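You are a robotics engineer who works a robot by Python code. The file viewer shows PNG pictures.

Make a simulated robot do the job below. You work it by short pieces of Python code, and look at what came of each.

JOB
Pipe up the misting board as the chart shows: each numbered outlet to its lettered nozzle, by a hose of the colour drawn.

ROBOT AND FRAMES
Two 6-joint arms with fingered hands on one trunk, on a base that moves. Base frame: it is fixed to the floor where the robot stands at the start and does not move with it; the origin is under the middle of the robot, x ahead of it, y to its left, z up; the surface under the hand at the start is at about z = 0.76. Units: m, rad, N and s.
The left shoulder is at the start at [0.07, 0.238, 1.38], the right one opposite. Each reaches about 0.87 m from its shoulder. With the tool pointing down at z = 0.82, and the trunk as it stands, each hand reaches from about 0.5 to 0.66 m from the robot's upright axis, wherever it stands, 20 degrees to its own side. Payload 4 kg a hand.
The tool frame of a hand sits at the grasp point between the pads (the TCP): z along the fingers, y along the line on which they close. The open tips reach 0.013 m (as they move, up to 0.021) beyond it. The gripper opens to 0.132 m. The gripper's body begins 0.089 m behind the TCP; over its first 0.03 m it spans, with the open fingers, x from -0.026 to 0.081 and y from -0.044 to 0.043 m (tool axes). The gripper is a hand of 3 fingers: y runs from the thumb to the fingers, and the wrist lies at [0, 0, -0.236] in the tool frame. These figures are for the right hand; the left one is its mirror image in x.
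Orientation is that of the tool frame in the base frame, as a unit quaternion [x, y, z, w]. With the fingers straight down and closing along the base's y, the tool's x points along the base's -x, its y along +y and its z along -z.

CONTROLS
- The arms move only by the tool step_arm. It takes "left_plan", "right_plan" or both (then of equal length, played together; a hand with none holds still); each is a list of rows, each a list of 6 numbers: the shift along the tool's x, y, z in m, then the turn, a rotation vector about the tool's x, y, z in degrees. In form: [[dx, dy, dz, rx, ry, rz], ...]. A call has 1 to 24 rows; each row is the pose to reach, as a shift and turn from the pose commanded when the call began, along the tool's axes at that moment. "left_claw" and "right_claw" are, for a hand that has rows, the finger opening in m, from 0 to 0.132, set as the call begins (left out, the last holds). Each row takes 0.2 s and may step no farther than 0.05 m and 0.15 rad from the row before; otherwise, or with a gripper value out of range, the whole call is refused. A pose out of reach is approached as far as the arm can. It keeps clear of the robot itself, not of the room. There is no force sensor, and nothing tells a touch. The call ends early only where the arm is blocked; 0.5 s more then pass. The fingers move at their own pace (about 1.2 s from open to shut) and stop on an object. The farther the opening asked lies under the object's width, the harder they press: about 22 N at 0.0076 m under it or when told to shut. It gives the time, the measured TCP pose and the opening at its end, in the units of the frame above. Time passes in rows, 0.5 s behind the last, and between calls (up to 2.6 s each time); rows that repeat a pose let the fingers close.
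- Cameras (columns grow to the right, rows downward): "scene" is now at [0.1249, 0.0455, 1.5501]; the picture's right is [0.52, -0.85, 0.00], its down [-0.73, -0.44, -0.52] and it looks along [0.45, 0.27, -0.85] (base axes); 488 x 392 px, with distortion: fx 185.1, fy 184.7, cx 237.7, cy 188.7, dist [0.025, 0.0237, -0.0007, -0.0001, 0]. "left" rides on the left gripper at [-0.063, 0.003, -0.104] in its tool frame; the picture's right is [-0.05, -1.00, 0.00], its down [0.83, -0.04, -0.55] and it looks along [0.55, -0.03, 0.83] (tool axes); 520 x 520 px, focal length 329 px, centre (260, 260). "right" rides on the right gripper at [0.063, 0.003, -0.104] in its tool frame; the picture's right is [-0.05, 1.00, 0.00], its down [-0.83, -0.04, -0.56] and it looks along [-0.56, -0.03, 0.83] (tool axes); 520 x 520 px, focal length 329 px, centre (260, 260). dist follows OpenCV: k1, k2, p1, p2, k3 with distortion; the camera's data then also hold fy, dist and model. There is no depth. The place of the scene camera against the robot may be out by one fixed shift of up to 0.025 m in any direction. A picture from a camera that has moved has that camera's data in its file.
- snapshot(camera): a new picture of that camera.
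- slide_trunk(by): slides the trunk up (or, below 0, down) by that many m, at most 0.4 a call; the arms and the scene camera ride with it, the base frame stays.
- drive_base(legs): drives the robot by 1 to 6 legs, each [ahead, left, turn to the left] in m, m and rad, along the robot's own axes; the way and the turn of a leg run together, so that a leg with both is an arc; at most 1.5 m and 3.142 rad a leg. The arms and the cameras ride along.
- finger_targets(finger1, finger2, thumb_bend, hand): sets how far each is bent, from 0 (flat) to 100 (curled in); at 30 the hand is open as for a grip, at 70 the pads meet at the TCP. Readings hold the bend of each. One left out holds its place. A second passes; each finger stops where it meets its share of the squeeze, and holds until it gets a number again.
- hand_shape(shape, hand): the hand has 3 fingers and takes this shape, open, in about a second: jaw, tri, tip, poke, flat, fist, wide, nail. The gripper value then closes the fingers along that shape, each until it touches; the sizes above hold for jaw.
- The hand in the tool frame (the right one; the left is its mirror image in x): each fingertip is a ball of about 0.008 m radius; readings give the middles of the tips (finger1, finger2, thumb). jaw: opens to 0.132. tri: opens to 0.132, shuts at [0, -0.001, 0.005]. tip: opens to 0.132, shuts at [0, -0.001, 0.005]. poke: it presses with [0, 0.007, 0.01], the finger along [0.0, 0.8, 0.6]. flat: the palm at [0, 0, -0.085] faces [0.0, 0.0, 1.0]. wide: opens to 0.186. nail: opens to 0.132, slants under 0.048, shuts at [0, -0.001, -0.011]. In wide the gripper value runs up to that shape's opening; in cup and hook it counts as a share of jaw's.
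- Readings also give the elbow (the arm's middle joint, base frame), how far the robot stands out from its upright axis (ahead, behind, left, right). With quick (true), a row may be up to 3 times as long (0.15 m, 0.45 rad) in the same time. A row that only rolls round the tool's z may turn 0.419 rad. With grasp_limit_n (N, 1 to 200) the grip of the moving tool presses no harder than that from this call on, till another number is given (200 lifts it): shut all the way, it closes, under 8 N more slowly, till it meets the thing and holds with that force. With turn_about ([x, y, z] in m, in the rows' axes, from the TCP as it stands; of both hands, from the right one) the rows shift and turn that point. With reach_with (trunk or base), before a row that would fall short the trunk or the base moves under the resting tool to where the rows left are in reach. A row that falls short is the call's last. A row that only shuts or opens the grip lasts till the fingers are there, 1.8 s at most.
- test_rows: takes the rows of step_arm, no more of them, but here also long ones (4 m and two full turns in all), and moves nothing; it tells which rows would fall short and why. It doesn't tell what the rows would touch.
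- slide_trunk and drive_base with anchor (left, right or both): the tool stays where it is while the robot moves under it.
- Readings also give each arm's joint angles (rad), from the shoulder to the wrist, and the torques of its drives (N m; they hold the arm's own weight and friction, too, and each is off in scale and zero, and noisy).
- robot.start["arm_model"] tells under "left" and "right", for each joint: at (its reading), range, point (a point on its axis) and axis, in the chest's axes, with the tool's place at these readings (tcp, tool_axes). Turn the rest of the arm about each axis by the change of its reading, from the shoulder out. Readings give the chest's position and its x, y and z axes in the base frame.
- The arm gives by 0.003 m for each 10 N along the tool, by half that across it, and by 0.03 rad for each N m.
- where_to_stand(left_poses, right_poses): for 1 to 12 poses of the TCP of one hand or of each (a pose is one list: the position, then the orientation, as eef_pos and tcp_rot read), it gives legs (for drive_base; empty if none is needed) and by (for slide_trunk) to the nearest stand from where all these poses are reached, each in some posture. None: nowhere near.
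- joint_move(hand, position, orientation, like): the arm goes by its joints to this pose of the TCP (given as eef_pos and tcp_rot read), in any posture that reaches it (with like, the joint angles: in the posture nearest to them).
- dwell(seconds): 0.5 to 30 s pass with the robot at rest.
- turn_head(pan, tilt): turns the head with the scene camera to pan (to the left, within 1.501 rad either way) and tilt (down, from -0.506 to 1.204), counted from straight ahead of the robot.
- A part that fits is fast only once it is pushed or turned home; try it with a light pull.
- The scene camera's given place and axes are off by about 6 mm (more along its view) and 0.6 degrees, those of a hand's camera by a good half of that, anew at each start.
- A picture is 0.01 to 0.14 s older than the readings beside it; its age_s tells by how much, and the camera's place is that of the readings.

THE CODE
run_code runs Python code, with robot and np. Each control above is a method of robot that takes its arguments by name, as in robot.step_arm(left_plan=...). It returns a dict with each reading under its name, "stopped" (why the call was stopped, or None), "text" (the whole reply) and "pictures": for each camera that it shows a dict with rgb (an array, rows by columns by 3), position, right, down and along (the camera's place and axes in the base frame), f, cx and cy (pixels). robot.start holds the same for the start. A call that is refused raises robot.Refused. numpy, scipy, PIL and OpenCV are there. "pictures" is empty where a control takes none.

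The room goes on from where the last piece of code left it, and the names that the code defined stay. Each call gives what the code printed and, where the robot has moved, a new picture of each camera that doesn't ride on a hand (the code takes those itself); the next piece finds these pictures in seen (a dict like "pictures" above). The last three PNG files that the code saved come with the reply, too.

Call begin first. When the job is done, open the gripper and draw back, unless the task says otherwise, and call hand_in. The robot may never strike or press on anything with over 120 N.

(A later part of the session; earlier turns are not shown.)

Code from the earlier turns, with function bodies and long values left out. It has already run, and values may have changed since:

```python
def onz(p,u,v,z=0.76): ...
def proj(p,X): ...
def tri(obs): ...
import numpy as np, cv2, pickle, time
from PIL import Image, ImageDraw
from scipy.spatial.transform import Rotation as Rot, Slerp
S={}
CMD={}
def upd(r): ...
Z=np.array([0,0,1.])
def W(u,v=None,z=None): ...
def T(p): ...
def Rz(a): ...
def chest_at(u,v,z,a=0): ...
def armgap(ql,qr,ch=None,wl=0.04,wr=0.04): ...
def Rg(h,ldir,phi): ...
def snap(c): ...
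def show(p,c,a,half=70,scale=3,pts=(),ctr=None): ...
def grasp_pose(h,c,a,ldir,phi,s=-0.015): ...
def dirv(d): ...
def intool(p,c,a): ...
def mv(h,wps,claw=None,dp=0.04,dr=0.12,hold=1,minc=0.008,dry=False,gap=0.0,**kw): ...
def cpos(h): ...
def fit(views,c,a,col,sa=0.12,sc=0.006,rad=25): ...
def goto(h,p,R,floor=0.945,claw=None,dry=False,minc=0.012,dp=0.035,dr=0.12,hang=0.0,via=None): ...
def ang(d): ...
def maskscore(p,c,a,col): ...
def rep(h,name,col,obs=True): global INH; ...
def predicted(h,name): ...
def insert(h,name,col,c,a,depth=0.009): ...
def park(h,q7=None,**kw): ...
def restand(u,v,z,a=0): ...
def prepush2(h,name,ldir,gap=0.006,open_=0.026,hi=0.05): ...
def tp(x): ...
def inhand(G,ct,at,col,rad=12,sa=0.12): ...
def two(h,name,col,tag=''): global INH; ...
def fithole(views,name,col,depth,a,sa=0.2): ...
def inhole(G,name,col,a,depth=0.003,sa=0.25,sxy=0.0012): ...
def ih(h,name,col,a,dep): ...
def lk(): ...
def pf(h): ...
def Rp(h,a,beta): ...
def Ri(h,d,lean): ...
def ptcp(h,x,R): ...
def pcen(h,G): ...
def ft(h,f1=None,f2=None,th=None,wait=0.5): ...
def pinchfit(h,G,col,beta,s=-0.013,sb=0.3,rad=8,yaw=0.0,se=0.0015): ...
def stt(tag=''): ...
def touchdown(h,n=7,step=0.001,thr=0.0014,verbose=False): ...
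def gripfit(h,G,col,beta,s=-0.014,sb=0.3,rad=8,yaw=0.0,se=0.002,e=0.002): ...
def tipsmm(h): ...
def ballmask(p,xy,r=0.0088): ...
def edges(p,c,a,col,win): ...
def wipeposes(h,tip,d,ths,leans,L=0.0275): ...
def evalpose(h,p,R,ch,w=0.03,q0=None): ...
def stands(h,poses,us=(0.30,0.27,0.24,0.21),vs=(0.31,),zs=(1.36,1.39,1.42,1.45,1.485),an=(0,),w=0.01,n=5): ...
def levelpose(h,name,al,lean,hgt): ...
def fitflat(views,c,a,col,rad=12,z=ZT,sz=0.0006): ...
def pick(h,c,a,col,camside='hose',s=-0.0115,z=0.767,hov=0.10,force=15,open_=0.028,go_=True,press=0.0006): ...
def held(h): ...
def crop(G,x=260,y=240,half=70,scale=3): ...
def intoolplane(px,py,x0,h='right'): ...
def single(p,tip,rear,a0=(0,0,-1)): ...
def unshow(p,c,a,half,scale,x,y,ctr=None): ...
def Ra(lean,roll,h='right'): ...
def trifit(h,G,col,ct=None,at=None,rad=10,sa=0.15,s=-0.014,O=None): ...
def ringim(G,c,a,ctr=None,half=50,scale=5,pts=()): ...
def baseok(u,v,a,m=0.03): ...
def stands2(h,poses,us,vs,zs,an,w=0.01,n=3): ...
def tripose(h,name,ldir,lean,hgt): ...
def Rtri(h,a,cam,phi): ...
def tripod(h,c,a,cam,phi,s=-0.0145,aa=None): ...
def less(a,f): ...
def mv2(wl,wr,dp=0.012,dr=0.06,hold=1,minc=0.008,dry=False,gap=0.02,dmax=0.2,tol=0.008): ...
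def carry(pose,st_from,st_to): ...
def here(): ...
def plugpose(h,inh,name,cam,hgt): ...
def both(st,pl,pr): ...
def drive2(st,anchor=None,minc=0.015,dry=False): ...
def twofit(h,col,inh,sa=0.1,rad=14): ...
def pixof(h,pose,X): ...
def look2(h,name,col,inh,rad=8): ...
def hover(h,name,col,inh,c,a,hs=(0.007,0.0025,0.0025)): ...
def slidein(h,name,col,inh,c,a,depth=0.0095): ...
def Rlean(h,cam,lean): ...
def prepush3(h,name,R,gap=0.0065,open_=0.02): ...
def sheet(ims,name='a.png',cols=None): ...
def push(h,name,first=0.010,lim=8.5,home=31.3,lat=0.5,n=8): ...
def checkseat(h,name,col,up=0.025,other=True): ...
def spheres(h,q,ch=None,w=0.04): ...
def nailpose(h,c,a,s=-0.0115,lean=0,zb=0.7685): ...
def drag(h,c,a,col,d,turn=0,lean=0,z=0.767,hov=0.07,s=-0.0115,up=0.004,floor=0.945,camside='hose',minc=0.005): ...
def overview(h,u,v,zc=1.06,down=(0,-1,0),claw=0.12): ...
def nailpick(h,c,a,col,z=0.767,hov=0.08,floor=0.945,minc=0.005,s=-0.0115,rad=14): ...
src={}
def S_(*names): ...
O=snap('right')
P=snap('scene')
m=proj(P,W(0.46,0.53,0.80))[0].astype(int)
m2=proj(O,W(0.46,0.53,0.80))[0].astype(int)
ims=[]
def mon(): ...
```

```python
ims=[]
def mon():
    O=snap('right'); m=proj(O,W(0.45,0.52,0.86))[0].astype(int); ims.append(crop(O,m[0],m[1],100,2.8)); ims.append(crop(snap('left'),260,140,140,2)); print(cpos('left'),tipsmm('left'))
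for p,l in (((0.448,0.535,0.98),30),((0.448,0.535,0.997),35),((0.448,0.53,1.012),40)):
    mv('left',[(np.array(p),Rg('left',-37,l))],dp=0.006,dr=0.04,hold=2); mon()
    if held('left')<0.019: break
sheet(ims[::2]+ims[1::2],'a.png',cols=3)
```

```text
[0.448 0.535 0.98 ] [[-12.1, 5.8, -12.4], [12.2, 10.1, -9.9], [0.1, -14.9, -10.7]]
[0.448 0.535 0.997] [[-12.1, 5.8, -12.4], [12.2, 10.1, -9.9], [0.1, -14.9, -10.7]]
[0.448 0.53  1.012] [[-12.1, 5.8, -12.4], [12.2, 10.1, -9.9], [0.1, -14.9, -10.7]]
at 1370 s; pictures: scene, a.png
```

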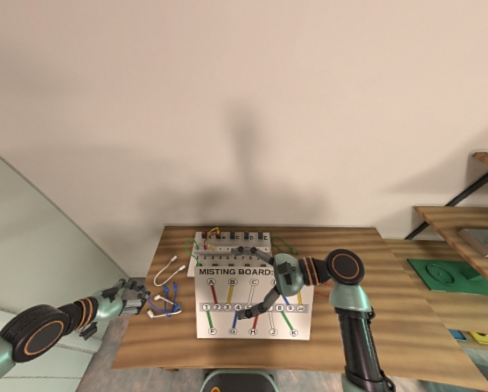

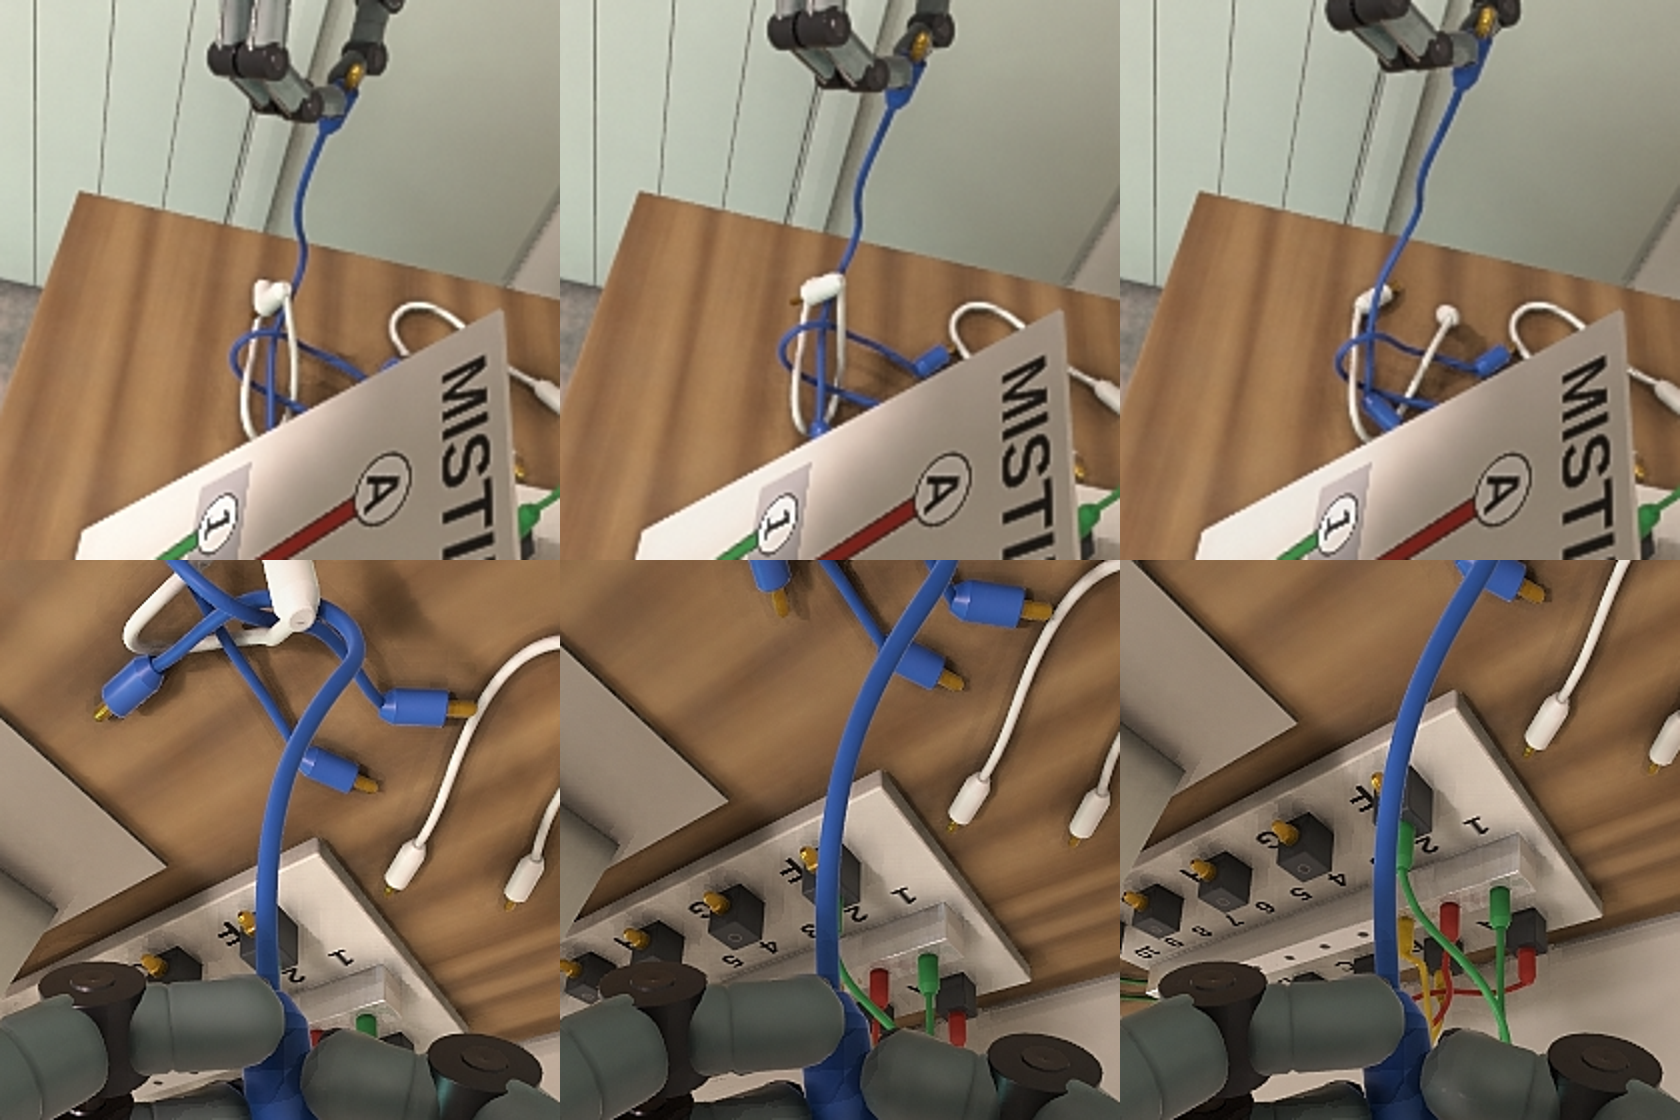

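```python
ims=[]
def mon():
    O=snap('right'); m=proj(O,W(0.45,0.52,0.90))[0].astype(int); ims.append(crop(O,m[0],m[1],130,2.2)); print(cpos('left'),tipsmm('left'))
for p,l in (((0.448,0.525,1.035),45),((0.45,0.52,1.065),50),((0.455,0.52,1.11),55)):
    mv('left',[(np.array(p),Rg('left',-37,l))],dp=0.007,dr=0.04,hold=2); mon()
    if held('left')<0.019: break
sheet(ims,'a.png',cols=3); print(S['left_joint angles'],S['right_joint angles'],here())
```

```text
[0.448 0.525 1.035] [[-12.1, 5.8, -12.4], [12.2, 10.1, -9.9], [0.1, -14.9, -10.7]]
left err 0.0036 margin 0.07 clear 0.144 chart armgap 0.265 q [-1.08  1.57  0.    2.17 -1.17 -0.26  0.58]
Traceback (most recent call last):
  File "code268", line 5, in <module>
    mv('left',[(np.array(p),Rg('left',-37,l))],dp=0.007,dr=0.04,hold=2); mon()
    ~~^^^^^^^^^^^^^^^^^^^^^^^^^^^^^^^^^^^^^^^^^^^^^^^^^^^^^^^^^^^^^^^^^
Stop: plan refused
at 1372 s; pictures: scene
```

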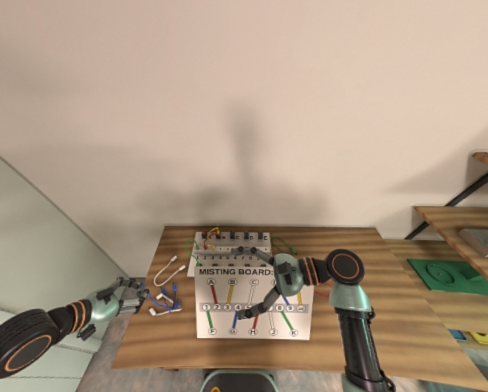

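```python
print(S['left_joint angles'])
ims=[]
for p,l in (((0.465,0.515,1.06),40),((0.485,0.51,1.09),40),((0.51,0.51,1.13),40)):
    mv('left',[(np.array(p),Rg('left',-37,l))],dp=0.007,dr=0.04,hold=2); mon()
    if held('left')<0.019: break
sheet(ims,'a.png',cols=3); print(S['left_joint angles'],S['right_joint angles'],here())
```

```text
[-0.864, 1.192, 0.0, 2.121, 0.888, -0.232, -1.693]
[0.465 0.515 1.06 ] [[-12.1, 5.8, -12.4], [12.2, 10.1, -9.9], [0.1, -14.9, -10.7]]
[0.485 0.51  1.09 ] [[-12.1, 5.8, -12.4], [11.9, 11.0, -10.0], [-0.3, -13.2, -11.4]]
left err 0.0045 margin 0.24 clear 0.139 chart armgap 0.224 q [-0.65  1.57  0.    2.27  0.84 -0.42 -1.19]
Traceback (most recent call last):
  File "code269", line 4, in <module>
    mv('left',[(np.array(p),Rg('left',-37,l))],dp=0.007,dr=0.04,hold=2); mon()
    ~~^^^^^^^^^^^^^^^^^^^^^^^^^^^^^^^^^^^^^^^^^^^^^^^^^^^^^^^^^^^^^^^^^
Stop: plan refused
at 1376 s; pictures: scene
```

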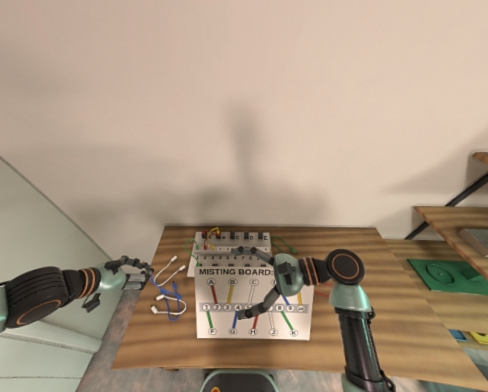

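```python
sheet(ims,'a.png',cols=3); print(S['left_joint angles'],S['right_joint angles'],here())
vb=here()[1]
pL=np.array([0.662,vb-0.06,1.15]); RL=Ra(68,55,'left')
for st in [(0.13,vb,1.485,0),here()]:
    ch=chest_at(*st[:3],np.radians(st[3])); print(st,evalpose('left',pL,RL,ch,0.01))
for p,R in [((0.56,0.51,1.11),Rg('left',-37,40)),((0.60,0.51,1.15),Rg('left',-50,45)),((0.62,0.50,1.19),Rg('left',-60,50))]:
    mv('left',[(np.array(p),R)],dp=0.007,dr=0.04,dry=True)
```

```text
[-0.728, 1.401, 0.0, 2.251, 0.773, -0.431, -1.307] [-0.234, -0.096, 0.0, 2.192, 1.21, -1.759, 0.061] (np.float64(0.08862589605031028), np.float64(0.22167158263809908), 1.4843, np.float64(-0.458366236104659))
(0.13, np.float64(0.22167158263809908), 1.485, 0) (array([ 0.7007, -0.1363,  0.    ,  0.7612,  1.2251, -1.7626,  0.8453]), np.float64(0.1186731042134522), np.float64(0.10157047606920036), 'wall')
(np.float64(0.08862589605031028), np.float64(0.22167158263809908), 1.4843, np.float64(-0.458366236104659)) None
left err 0.0000 margin 0.27 clear 0.135 chart armgap 0.232 q [-0.25  0.87  0.    2.1   1.03 -1.   -1.86]
left err 0.0000 margin 0.27 clear 0.137 chart armgap 0.235 q [-0.03  0.85  0.    1.92  1.33 -1.13 -2.23]
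left err 0.0000 margin 0.27 clear 0.137 chart armgap 0.232 q [ 0.15  0.79  0.    1.8   1.49 -1.29 -2.44]
at 1376 s; pictures: a.png
```

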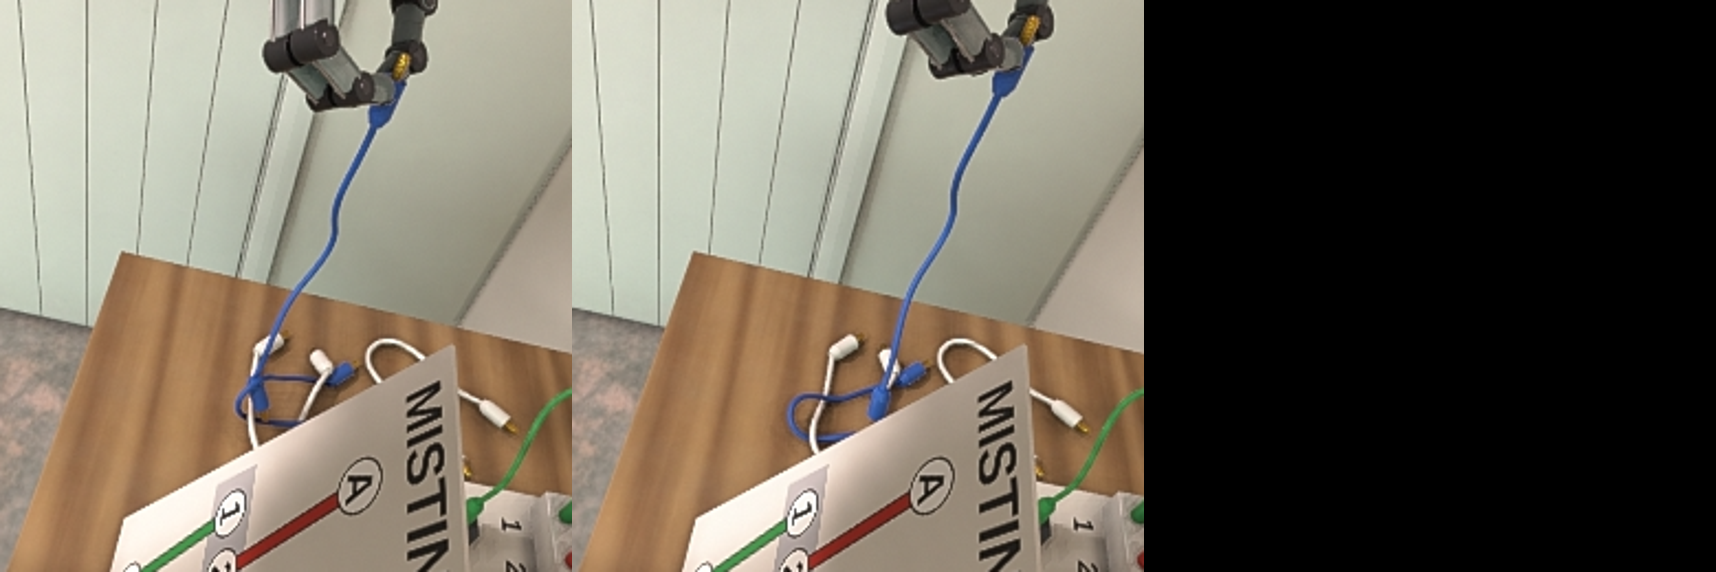

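```python
mv('left',[(np.array((0.54,0.515,1.11)),Rg('left',-37,38)),(np.array((0.57,0.53,1.15)),Rg('left',-50,35))],dp=0.01,dr=0.04,hold=1); print(tipsmm('left'),S['left_joint angles'])
RL=Ra(68,55,'left'); print('z',T(RL[:,2]),'x',T(RL[:,0]))
# spin about tool z
def spin(R,d): return R@Rot.from_rotvec([0,0,np.radians(d)]).as_matrix()
R0=CMD['left'][1]
for sg in (1,-1):
    wps=[(None,spin(R0,sg*d)) for d in (60,120,180)]
    print(sg,T(-wps[0][1][:,0]).round(2)); mv('left',wps,dr=0.1,dry=True)
# right hand's grasp pose
c=np.array([0.727,vb-0.071,0.99]); g,Rr=grasp_pose('right',c,-Z,68,28,-0.014); print(g,T(Rr[:,2]),T(Rr[:,0]))
both((0.13,vb,1.485,0),(pL,RL),(g,Rr))
g2,Rr2=grasp_pose('right',c,-Z,112,28,-0.014); both((0.13,vb,1.485,0),(pL,RL),(g2,Rr2))
```

```text
[[-12.1, 5.8, -12.4], [11.9, 11.0, -10.0], [-0.3, -13.2, -11.4]] [-0.054, 0.963, 0.0, 2.002, 1.293, -1.227, -2.105]
z [-0.3069 -0.9272 -0.2149] x [-0.7595  0.3746 -0.5318]
1 [ 0.4   0.87 -0.29]
left err 0.6707 margin 0.00 clear 0.186 chart armgap 0.257 q [-0.05  0.96  0.    2.01  1.28 -1.23 -3.  ]
-1 [-0.93 -0.24 -0.29]
left err 0.0000 margin 0.50 clear 0.186 chart armgap 0.251 q [-0.05  0.96  0.    2.01  1.28 -1.24  1.04]
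[0.728  0.1479 1.0081] [ 0.1759  0.4353 -0.8829] [-0.3308 -0.8187 -0.4695]
(0.13, np.float64(0.22167158263809908), 1.485, 0) True L ([0.7, -0.14, 0.0, 0.76, 1.23, -1.76, 0.85], 0.12, 0.102, 'wall') R ([0.48, -0.13, 0.0, 1.18, 0.32, -1.46, -2.71], 0.12, 0.105, 'wall') gap 0.035 d 0.157
(0.13, np.float64(0.22167158263809908), 1.485, 0) True L ([0.7, -0.14, 0.0, 0.76, 1.23, -1.76, 0.85], 0.12, 0.102, 'wall') R ([0.96, -0.1, 0.0, 0.35, 0.41, -1.47, 2.77], 0.15, 0.066, 'wall') gap 0.058 d 0.158
at 1381 s; pictures: scene
```

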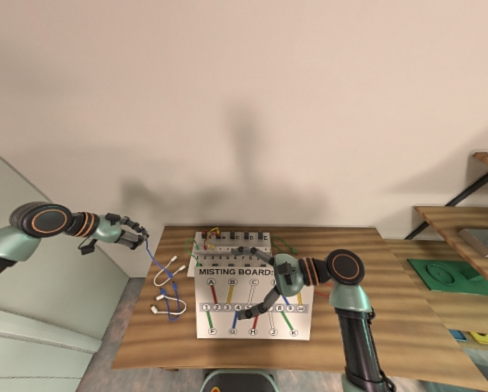

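```python
R0=Rg('left',-50,25)
mv('left',[(np.array((0.57,0.53,1.14)),R0)]+[(None,spin(R0,-d)) for d in (60,120,170)],dp=0.01,dr=0.07,hold=1); print(tipsmm('left'),S['left_joint angles'])
O=snap('right'); m=proj(O,W(0.57,0.53,1.03))[0].astype(int); ims=[crop(O,m[0],m[1],150,2)]
Rw=Rg('right',68,40); pw=np.array([0.70,0.05,1.06])
print(goto('right',pw,Rw,claw=0.03,dry=True))
sheet(ims+[Image.fromarray(snap('left')['rgb'])])
```

```text
[[-12.1, 5.8, -12.4], [11.9, 11.0, -10.0], [-0.3, -13.2, -11.4]] [0.094, 0.749, 0.0, 1.984, 1.052, -1.581, 0.871]
ok [ 0.47  0.17  0.    1.28  0.81 -1.5  -2.77] [0.1062 0.3353 0.229  0.2735]
True
at 1392 s; pictures: scene, a.png
```

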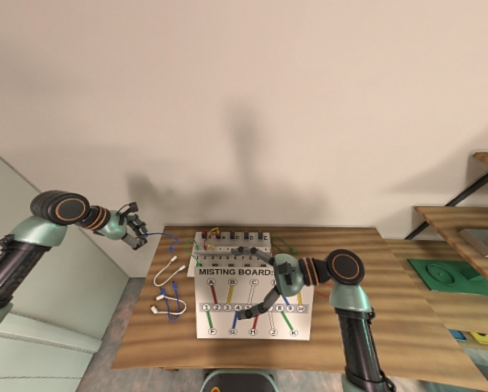

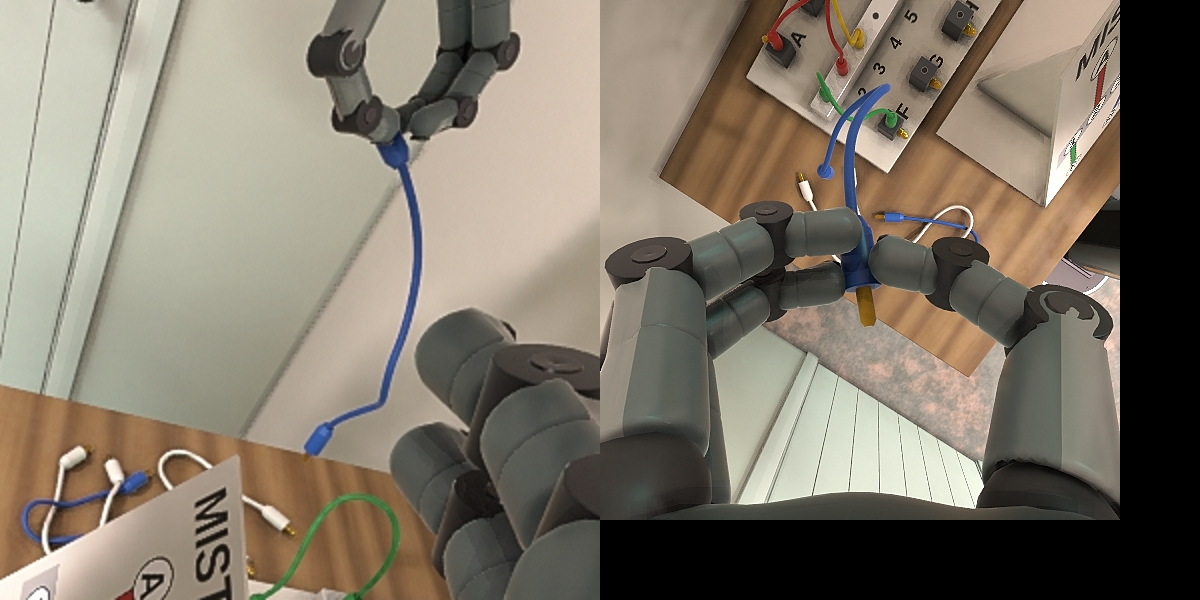

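```python
ims=[]
for k in range(3):
    upd(robot.dwell(seconds=0.7)); O=snap('right'); m=proj(O,W(0.58,0.5,0.98))[0].astype(int); ims.append(crop(O,m[0],m[1],130,2.2))
sheet(ims)
```

```text
at 1394 s; pictures: scene, a.png
```

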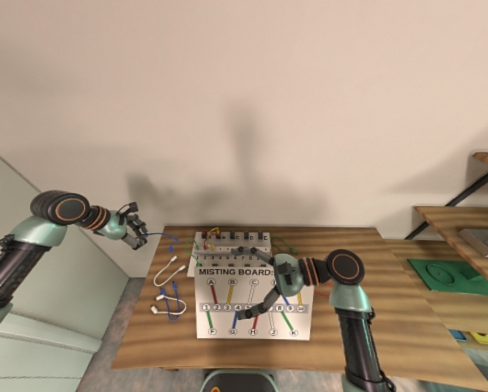

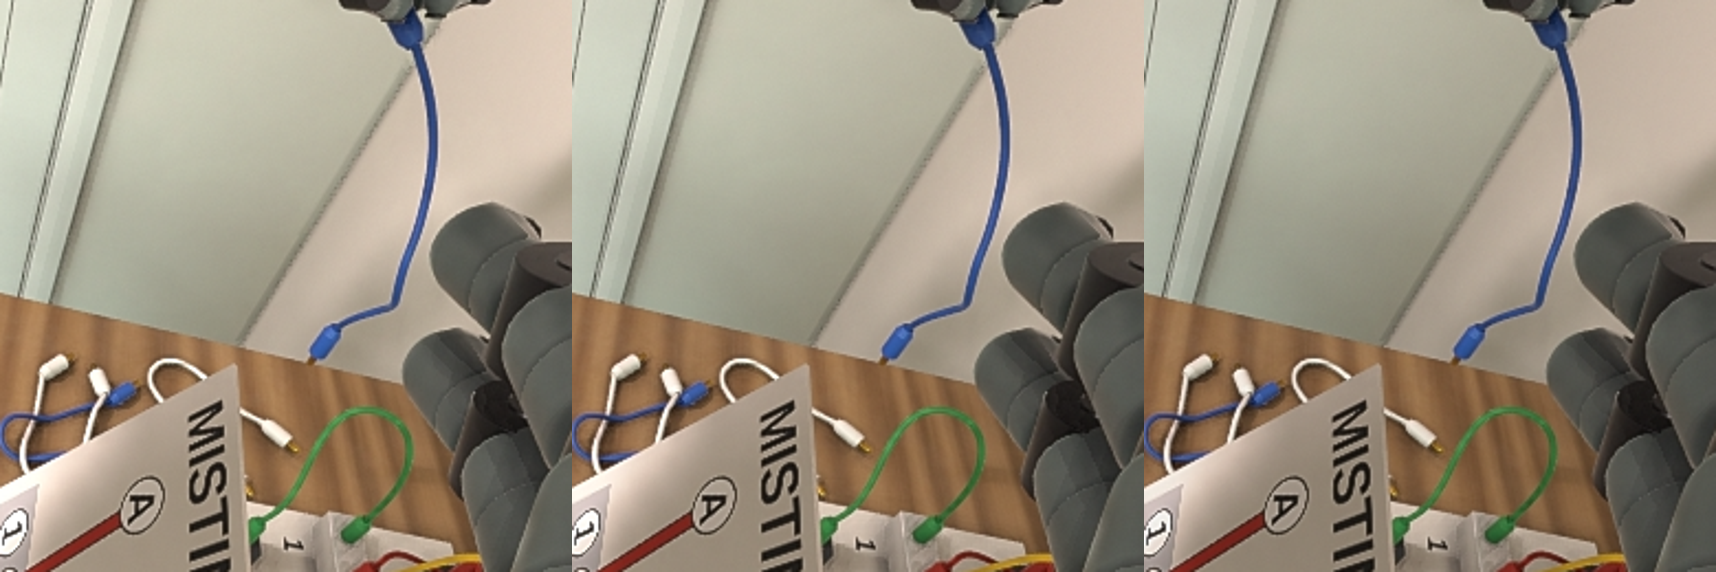

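```python
Rm=Rot.from_matrix(CMD['left'][1]); Rf=Rot.from_matrix(RL); mid=(Rm*Rot.from_rotvec((Rm.inv()*Rf).as_rotvec()*0.4)).as_matrix()
wps=[(np.array((0.575,0.53,1.19)),mid),(np.array((0.62,0.50,1.20)),RL)]
print(mv('left',wps,dp=0.012,dr=0.06,dry=True))
mv('left',wps,dp=0.012,dr=0.06,hold=3); print(tipsmm('left'),S['left_joint angles'])
O=snap('right'); m=proj(O,W(0.65,0.5,1.1))[0].astype(int); ims=[Image.fromarray(O['rgb']),Image.fromarray(snap('left')['rgb'])]
sheet(ims)
```

```text
left err 0.0769 margin 0.00 clear 0.131 wall armgap 0.265 q [ 0.99  0.43  0.    0.31  1.35 -2.01  0.54]
False
left err 0.0769 margin 0.00 clear 0.131 wall armgap 0.265 q [ 0.99  0.43  0.    0.31  1.35 -2.01  0.54]
Traceback (most recent call last):
  File "code274", line 4, in <module>
    mv('left',wps,dp=0.012,dr=0.06,hold=3); print(tipsmm('left'),S['left_joint angles'])
    ~~^^^^^^^^^^^^^^^^^^^^^^^^^^^^^^^^^^^^
Stop: plan refused
at 1394 s; pictures: none, as the robot has not moved
```

```python
def slerp(A,B,f):
    a=Rot.from_matrix(A); return (a*Rot.from_rotvec((a.inv()*Rot.from_matrix(B)).as_rotvec()*f)).as_matrix()
R0=CMD['left'][1]
mv('left',[(np.array((0.575,0.53,1.185)),slerp(R0,RL,0.3))],dp=0.012,dr=0.06,hold=0)
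goto('right',pw-[0.03,0.02,0],Rw,claw=0.03)
drive2((0.135,vb,1.485,0))
wps=[(np.array((0.64,0.40,1.21)),slerp(R0,RL,0.55)),(np.array((0.65,0.28,1.20)),slerp(R0,RL,0.85)),(np.array((0.662,0.20,1.17)),RL),(pL,RL)]
print(mv('left',wps,dp=0.015,dr=0.06,dry=True))
```

```text
at [ 0.136  0.222  1.484 -0.286]
left err 0.0000 margin 0.02 clear 0.102 wall armgap 0.122 q [ 0.62 -0.14  0.    0.91  1.22 -1.79  0.91]
False
at 1405 s; pictures: scene
```

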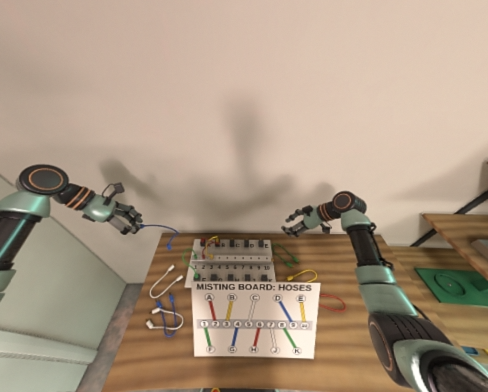

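```python
print(cpos('left'),S['left_joint angles'])
R0=CMD['left'][1]
for wps in ([(np.array((0.62,0.40,1.19)),slerp(R0,RL,0.35)),(np.array((0.635,0.28,1.18)),slerp(R0,RL,0.75)),(np.array((0.655,0.20,1.16)),RL),(pL,RL)],
            [(np.array((0.61,0.40,1.18)),slerp(R0,RL,0.45)),(np.array((0.625,0.28,1.17)),slerp(R0,RL,0.9)),(np.array((0.65,0.20,1.155)),RL),(pL,RL)]):
    for k in range(1,5): mv('left',wps[:k],dp=0.015,dr=0.06,dry=True)
```

```text
[0.6223 0.5338 1.1824] [0.312, 0.756, 0.0, 1.709, 1.412, -1.785, 0.867]
left err 0.0000 margin 0.07 clear 0.184 wall armgap 0.355 q [ 0.38  0.39  0.    1.69  1.36 -1.94  1.07]
left err 0.0000 margin 0.05 clear 0.138 wall armgap 0.245 q [ 0.46  0.08  0.    1.41  1.31 -1.94  1.09]
left err 0.0000 margin 0.05 clear 0.109 wall armgap 0.161 q [ 0.57 -0.08  0.    1.03  1.29 -1.85  0.96]
left err 0.0000 margin 0.05 clear 0.103 wall armgap 0.122 q [ 0.62 -0.14  0.    0.91  1.22 -1.79  0.91]
left err 0.0000 margin 0.09 clear 0.170 chart armgap 0.355 q [ 0.35  0.41  0.    1.65  1.43 -1.92  1.05]
left err 0.0000 margin 0.06 clear 0.141 wall armgap 0.242 q [ 0.44  0.09  0.    1.33  1.41 -1.93  1.06]
left err 0.0000 margin 0.06 clear 0.115 wall armgap 0.160 q [ 0.55 -0.08  0.    1.05  1.29 -1.85  0.96]
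left err 0.0000 margin 0.06 clear 0.103 wall armgap 0.122 q [ 0.62 -0.14  0.    0.91  1.22 -1.79  0.91]
at 1405 s; pictures: none, as the robot has not moved
```

```python
ok=False
for wps in ([(np.array((0.605,0.42,1.165)),slerp(R0,RL,0.5)),(np.array((0.62,0.29,1.155)),RL),(np.array((0.65,0.20,1.15)),RL),(pL,RL)],
            [(np.array((0.595,0.42,1.16)),slerp(R0,RL,0.5)),(np.array((0.605,0.30,1.15)),RL),(np.array((0.645,0.20,1.145)),RL),(pL,RL)],
            [(np.array((0.595,0.44,1.16)),slerp(R0,Ra(72,45,'left'),0.5)),(np.array((0.605,0.32,1.15)),Ra(72,45,'left')),(np.array((0.645,0.21,1.145)),Ra(70,50,'left')),(pL,RL)]):
    if mv('left',wps,dp=0.015,dr=0.06,dry=True): ok=True; break
O=snap('right'); G=snap('left'); P=snap('scene'); m=proj(P,W(0.65,0.48,1.05))[0].astype(int)
sheet([Image.fromarray(O['rgb']),Image.fromarray(G['rgb']),crop(P,m[0],m[1],50,5.2)])
```

```text
left err 0.0000 margin 0.06 clear 0.103 wall armgap 0.122 q [ 0.62 -0.14  0.    0.91  1.22 -1.79  0.91]
left err 0.0000 margin 0.07 clear 0.103 wall armgap 0.122 q [ 0.62 -0.14  0.    0.91  1.22 -1.79  0.91]
left err 0.0000 margin 0.11 clear 0.103 wall armgap 0.122 q [ 0.62 -0.14  0.    0.91  1.22 -1.79  0.91]
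at 1405 s; pictures: a.png
```

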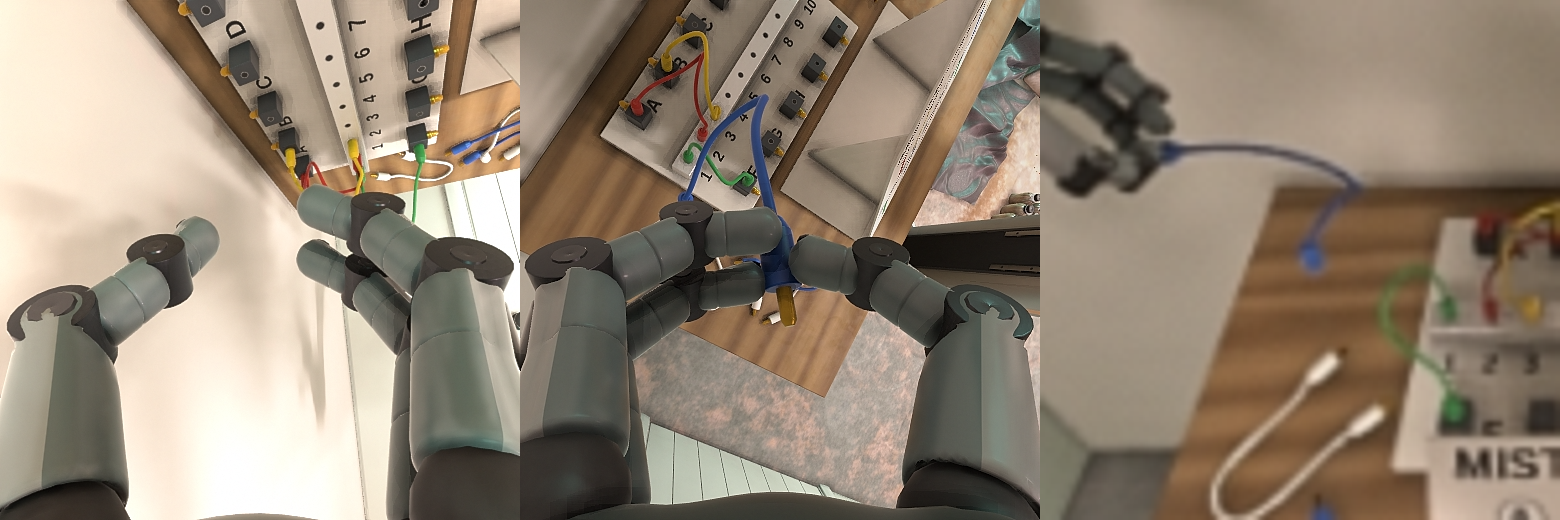

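```python
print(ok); 
mv('left',wps,dp=0.014,dr=0.06,hold=3); print(tipsmm('left')); upd(robot.dwell(seconds=1.0))
O=snap('right'); G=snap('left'); P=snap('scene'); m=proj(P,W(0.70,0.16,1.07))[0].astype(int)
sheet([Image.fromarray(O['rgb']),Image.fromarray(G['rgb']),crop(P,m[0],m[1],50,5.2)]); print(m, cpos('right'))
S_('single','fromclicks','views_for','view','ringim','tri') if all(k in src for k in ('single','tri')) else S_('fromclicks','views_for','view','ringim','coarse')
```

```text
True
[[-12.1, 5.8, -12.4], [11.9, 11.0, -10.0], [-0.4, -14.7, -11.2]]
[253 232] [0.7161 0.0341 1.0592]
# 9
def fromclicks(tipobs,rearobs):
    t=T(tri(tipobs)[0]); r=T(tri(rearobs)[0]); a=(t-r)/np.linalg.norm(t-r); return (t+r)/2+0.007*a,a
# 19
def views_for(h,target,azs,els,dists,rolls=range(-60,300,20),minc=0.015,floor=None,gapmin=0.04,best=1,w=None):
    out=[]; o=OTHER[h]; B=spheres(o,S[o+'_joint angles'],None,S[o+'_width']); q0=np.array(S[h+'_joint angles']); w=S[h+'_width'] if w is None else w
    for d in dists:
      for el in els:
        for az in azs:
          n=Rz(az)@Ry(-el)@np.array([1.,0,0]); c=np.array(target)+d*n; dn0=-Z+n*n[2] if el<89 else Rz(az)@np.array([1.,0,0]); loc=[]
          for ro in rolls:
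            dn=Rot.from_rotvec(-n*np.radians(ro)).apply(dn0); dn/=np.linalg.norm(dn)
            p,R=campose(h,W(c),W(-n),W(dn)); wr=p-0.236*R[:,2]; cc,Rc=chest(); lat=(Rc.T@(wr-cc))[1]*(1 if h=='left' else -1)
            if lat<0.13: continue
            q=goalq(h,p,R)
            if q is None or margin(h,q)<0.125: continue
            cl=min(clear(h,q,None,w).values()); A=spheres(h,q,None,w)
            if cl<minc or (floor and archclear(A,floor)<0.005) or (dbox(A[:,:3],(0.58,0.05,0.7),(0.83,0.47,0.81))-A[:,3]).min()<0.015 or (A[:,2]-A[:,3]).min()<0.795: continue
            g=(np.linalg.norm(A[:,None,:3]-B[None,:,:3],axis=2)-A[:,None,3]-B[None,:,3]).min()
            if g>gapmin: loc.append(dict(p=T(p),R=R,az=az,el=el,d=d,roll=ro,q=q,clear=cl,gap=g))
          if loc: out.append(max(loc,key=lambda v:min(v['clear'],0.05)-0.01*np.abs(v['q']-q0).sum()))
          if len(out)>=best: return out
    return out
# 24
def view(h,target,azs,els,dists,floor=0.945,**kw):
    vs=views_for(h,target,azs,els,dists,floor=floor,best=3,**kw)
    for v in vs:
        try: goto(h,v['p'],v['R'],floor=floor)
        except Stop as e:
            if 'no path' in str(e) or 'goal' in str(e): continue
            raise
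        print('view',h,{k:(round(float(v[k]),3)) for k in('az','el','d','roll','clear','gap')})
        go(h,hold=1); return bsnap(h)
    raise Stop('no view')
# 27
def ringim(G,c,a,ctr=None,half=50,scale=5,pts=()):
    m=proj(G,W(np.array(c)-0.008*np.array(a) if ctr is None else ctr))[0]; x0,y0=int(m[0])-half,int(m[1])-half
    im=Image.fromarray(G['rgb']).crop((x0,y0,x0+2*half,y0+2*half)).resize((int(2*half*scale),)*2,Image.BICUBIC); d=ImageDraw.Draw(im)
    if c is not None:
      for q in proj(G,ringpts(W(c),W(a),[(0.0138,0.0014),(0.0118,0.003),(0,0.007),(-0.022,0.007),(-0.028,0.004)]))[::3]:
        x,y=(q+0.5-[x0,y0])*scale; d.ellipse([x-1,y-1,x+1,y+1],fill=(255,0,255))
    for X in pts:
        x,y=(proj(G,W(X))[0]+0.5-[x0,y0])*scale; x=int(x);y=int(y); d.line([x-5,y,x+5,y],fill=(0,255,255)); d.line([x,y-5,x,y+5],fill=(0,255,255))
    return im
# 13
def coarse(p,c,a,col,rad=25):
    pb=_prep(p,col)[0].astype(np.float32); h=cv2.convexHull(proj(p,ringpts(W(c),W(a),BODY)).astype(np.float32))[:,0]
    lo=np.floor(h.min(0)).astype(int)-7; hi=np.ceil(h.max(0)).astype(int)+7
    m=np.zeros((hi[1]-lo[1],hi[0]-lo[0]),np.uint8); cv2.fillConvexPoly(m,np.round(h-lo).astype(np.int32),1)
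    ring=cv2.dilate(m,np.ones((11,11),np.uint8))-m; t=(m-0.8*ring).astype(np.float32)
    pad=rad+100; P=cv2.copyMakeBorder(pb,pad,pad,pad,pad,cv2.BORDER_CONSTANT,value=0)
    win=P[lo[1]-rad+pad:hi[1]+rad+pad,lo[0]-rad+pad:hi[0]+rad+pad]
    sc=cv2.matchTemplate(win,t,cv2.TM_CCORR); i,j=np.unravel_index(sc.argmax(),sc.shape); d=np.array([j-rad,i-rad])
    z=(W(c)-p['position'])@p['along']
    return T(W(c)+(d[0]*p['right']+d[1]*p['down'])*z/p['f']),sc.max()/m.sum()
at 1415 s; pictures: scene, a.png
```

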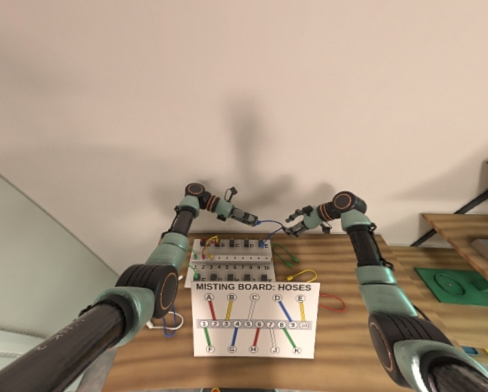

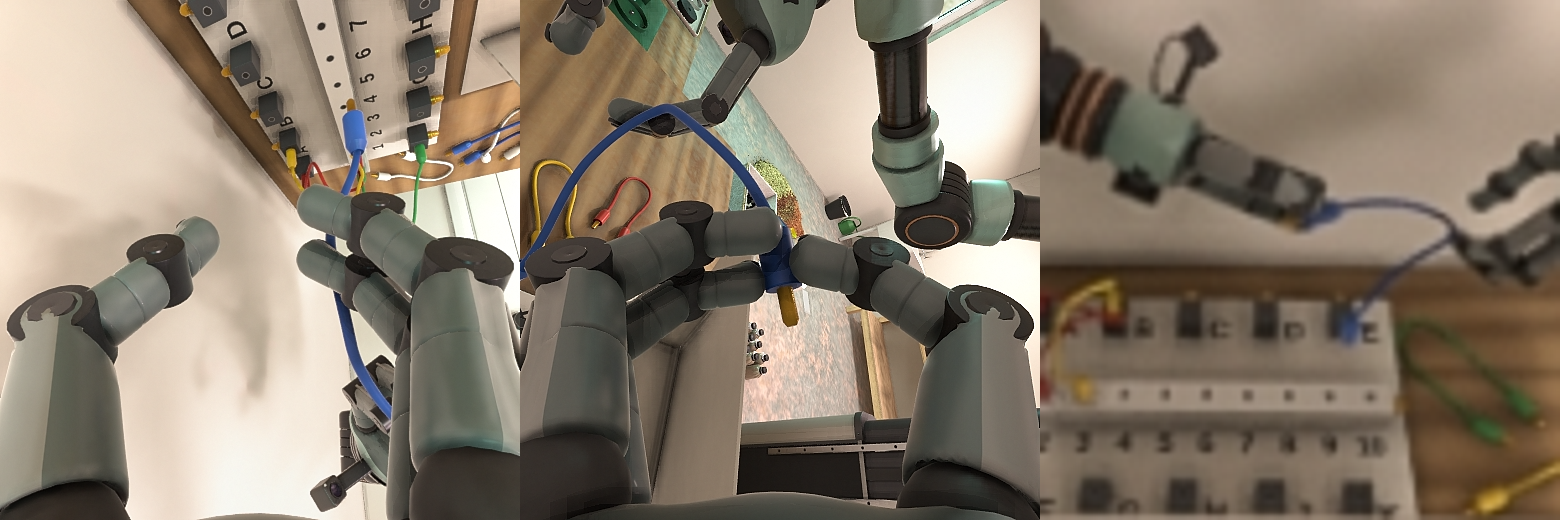

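```python
O1=O
mv('right',[(cpos('right')+[0,-0.03,-0.01],None)],dp=0.015,hold=3); upd(robot.dwell(seconds=1.0))
O=snap('right'); P=snap('scene'); m=proj(P,W(0.70,0.12,1.05))[0].astype(int); print(m)
sheet([Image.fromarray(O['rgb']),crop(P,m[0],m[1],52,5)])
```

```text
[263 235]
at 1422 s; pictures: scene, a.png
```

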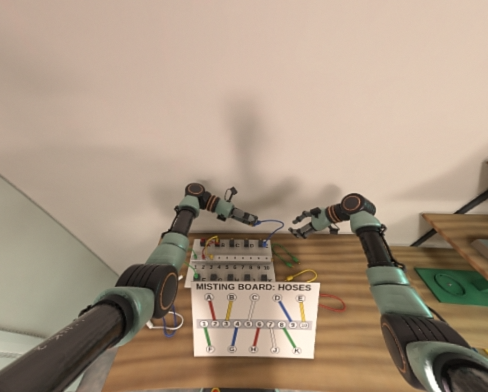

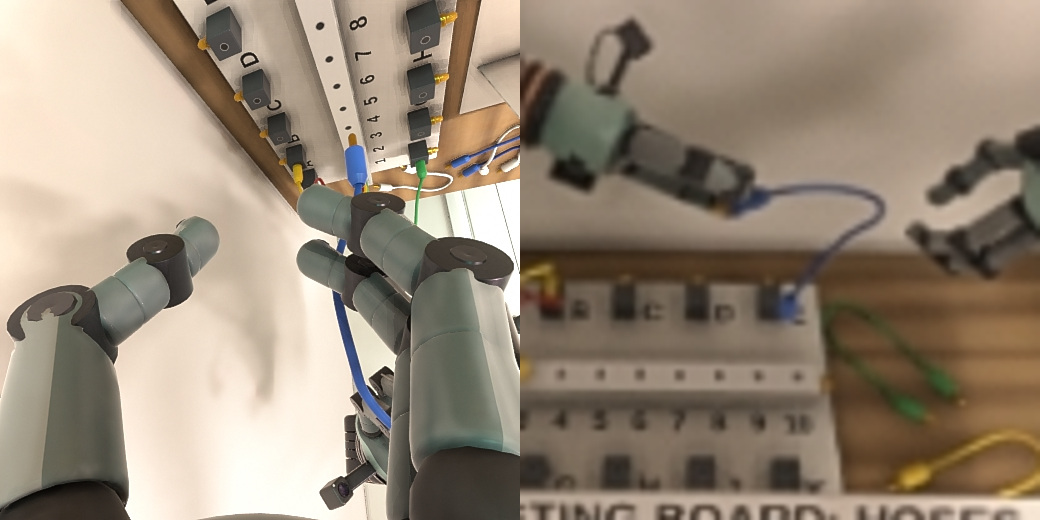

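```python
c1,a1=single(O,(352,133),(357.5,186)); print('single',c1,a1)
X,r=tri([(O,355,162),(P,263-52+(790-520)/5,235-52+305/5)]); print('tri',T(X),r)
X,r=tri([(O,355,162),(O1,354,130)]); print('tri2',T(X),r)
c,a,info=fit([O],c1,a1,'blue',rad=10); print(c,a,info['score'])
sheet([show(O,c,a,50,5),crop(O,355,165,50,5)])
```

```text
single [0.6881 0.1064 0.9562] [-0.0253  0.0025 -0.9997]
tri [0.6961 0.1029 0.9736] [array([-11.1,  10.4]), array([0.6, 2.3])]
tri2 [0.6873 0.1275 0.9534] [array([ 3.8, -0.4]), array([-4.2,  0.6])]
[0.6896 0.1228 0.9457] [-0.0097 -0.1057 -0.9944] 50.8
at 1422 s; pictures: a.png
```

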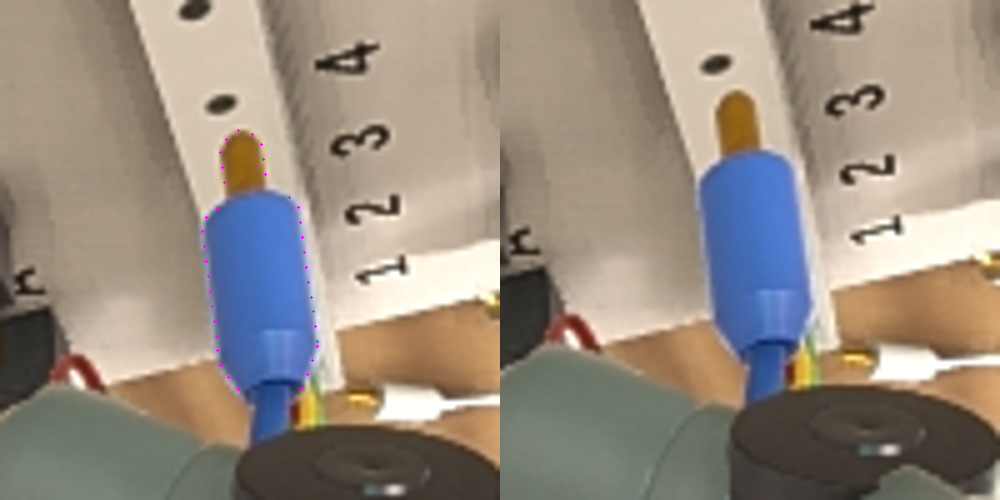

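```python
G=snap('left'); sheet([Image.fromarray(G['rgb']).resize((780,780)),Image.fromarray(O['rgb']).resize((780,780))])
X,r=tri([(G,148,108),(P,283.4,225)]); print('kink',T(X),r, proj(O,X), proj(G,W(c)))
ci,ai,info=inhand(G,[0.008,0,-0.016],[0.85,0,-0.5],'blue'); print(intool(G,ci,ai),ai,info['score'])
```

```text
kink [0.6987 0.0564 1.1027] [array([  1.6, -24. ]), array([-1.8,  2.7])] [[349.8027 378.1622]] [[-23.7198 272.1629]]
(array([ 0.0091, -0.0021, -0.0169]), array([ 0.8358, -0.0022, -0.549 ])) [-0.4682  0.8237 -0.3198] 7.4
at 1425 s; pictures: a.png
```

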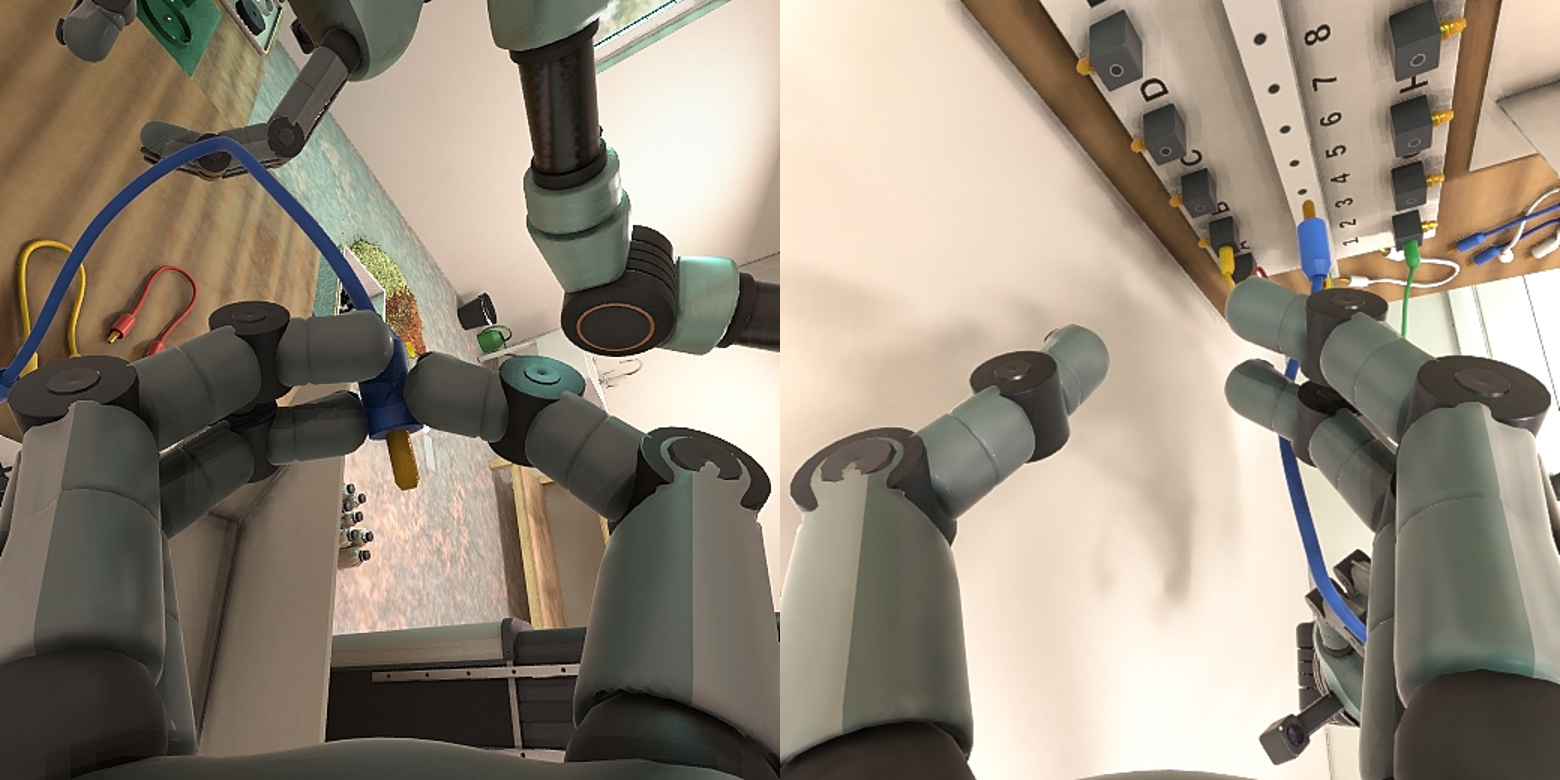

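```python
p0=cpos('left'); offc=c-p0; offk=np.array([0.70,0.056,1.10])-p0
ch=chest_at(*here()[:3],np.radians(here()[3])); res=[]
for psi in (20,35,50):
  Rl=Rz(psi)@RL
  for u in (0.60,0.64,0.68):
    for v in (0.15,0.17,0.19):
      pl=np.array([u,v,1.19]); a_=evalpose('left',pl,Rl,ch,0.01)
      if a_ is None or a_[1]<0.11: continue
      cc=pl+Rz(psi)@offc; kk=pl+Rz(psi)@offk
      for ld in (50,65,112):
        for le in (28,36):
          g,Rr=grasp_pose('right',cc,-Z,ld,le,-0.014); b_=evalpose('right',g,Rr,ch,0.03)
          if b_ is None or b_[1]<0.11 or b_[2]<0.02: continue
          gp=armgap(a_[0],b_[0],ch,0.01,0.03); k=Rr.T@W(kk-g); k=k/-k[2]*0.085
          res.append((psi,u,v,ld,le,round(a_[1],2),round(b_[1],2),round(b_[2],3),round(gp,3),k[:2].round(3)))
res=[r for r in res if r[8]>0.025]; res.sort(key=lambda r:r[9][0]); print(len(res)); 
for r in res[:25]: print(r)
```

```text
11
(20, 0.68, 0.17, 50, 36, np.float64(0.12), np.float64(0.12), np.float64(0.107), np.float64(0.078), array([-0.043, -0.042]))
(35, 0.68, 0.19, 65, 36, np.float64(0.12), np.float64(0.11), np.float64(0.109), np.float64(0.078), array([-0.043, -0.042]))
(20, 0.64, 0.19, 65, 36, np.float64(0.15), np.float64(0.12), np.float64(0.087), np.float64(0.087), array([-0.032, -0.034]))
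(20, 0.68, 0.17, 65, 36, np.float64(0.12), np.float64(0.18), np.float64(0.114), np.float64(0.087), array([-0.032, -0.034]))
(20, 0.68, 0.19, 65, 36, np.float64(0.17), np.float64(0.13), np.float64(0.114), np.float64(0.087), array([-0.032, -0.034]))
(20, 0.68, 0.17, 65, 28, np.float64(0.12), np.float64(0.12), np.float64(0.112), np.float64(0.067), array([-0.019, -0.032]))
(20, 0.6, 0.19, 112, 36, np.float64(0.14), np.float64(0.13), np.float64(0.073), np.float64(0.106), array([-0.016, -0.003]))
(20, 0.64, 0.19, 112, 36, np.float64(0.15), np.float64(0.16), np.float64(0.104), np.float64(0.106), array([-0.016, -0.003]))
(35, 0.68, 0.19, 112, 28, np.float64(0.12), np.float64(0.11), np.float64(0.069), np.float64(0.084), array([-0.006, -0.013]))
(20, 0.68, 0.17, 112, 28, np.float64(0.12), np.float64(0.16), np.float64(0.075), np.float64(0.086), array([-0.004, -0.003]))
(20, 0.68, 0.19, 112, 28, np.float64(0.17), np.float64(0.13), np.float64(0.074), np.float64(0.086), array([-0.004, -0.003]))
at 1425 s; pictures: none, as the robot has not moved
```

```python
pl=np.array([0.68,0.18,1.19]); Rl=Rz(20)@RL
mv('left',[(pl,Rl)],dp=0.01,dr=0.05,hold=2); print(tipsmm('left'))
c=pl+Rz(20)@offc; a=-Z; LD,LE=58,34
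def standoff(h,c,a,ld,le,d,aa=None):
    g,R=grasp_pose(h,c,a if aa is None else aa,ld,le,-0.014)
    if aa is not None: g=g+(-0.014)*(np.array(a)-np.array(aa))
    return g-d*dirv(ld)+[0,0,0.25*d],R
g,R=standoff('right',c,a,LD,LE,0.055); mv('right',[(g,R)],dp=0.015,dr=0.06,hold=2); upd(robot.dwell(seconds=1.0))
O1=snap('right'); c1,a1,info=fit([O1],c,a,'blue',rad=40); print(c1,a1,info['score'])
g,R=standoff('right',c1,a,LD,LE,0.035); mv('right',[(g,R)],dp=0.01,dr=0.06,hold=2); O2=snap('right'); c2,a2,info=fit([O1,O2],c1,a1,'blue',rad=20); print(c2,a2,info['score'])
sheet([show(O1,c2,a2,65,4),show(O2,c2,a2,65,4),Image.fromarray(O2['rgb'])])
```

```text
[[-12.1, 5.8, -12.4], [11.9, 11.0, -10.0], [-0.4, -14.7, -11.2]]
[0.7235 0.1491 0.9864] [-0.0528 -0.0791 -0.9955] 65.7
[0.722  0.1457 0.9893] [-0.0415 -0.0626 -0.9972] 142.0
at 1436 s; pictures: scene, a.png
```

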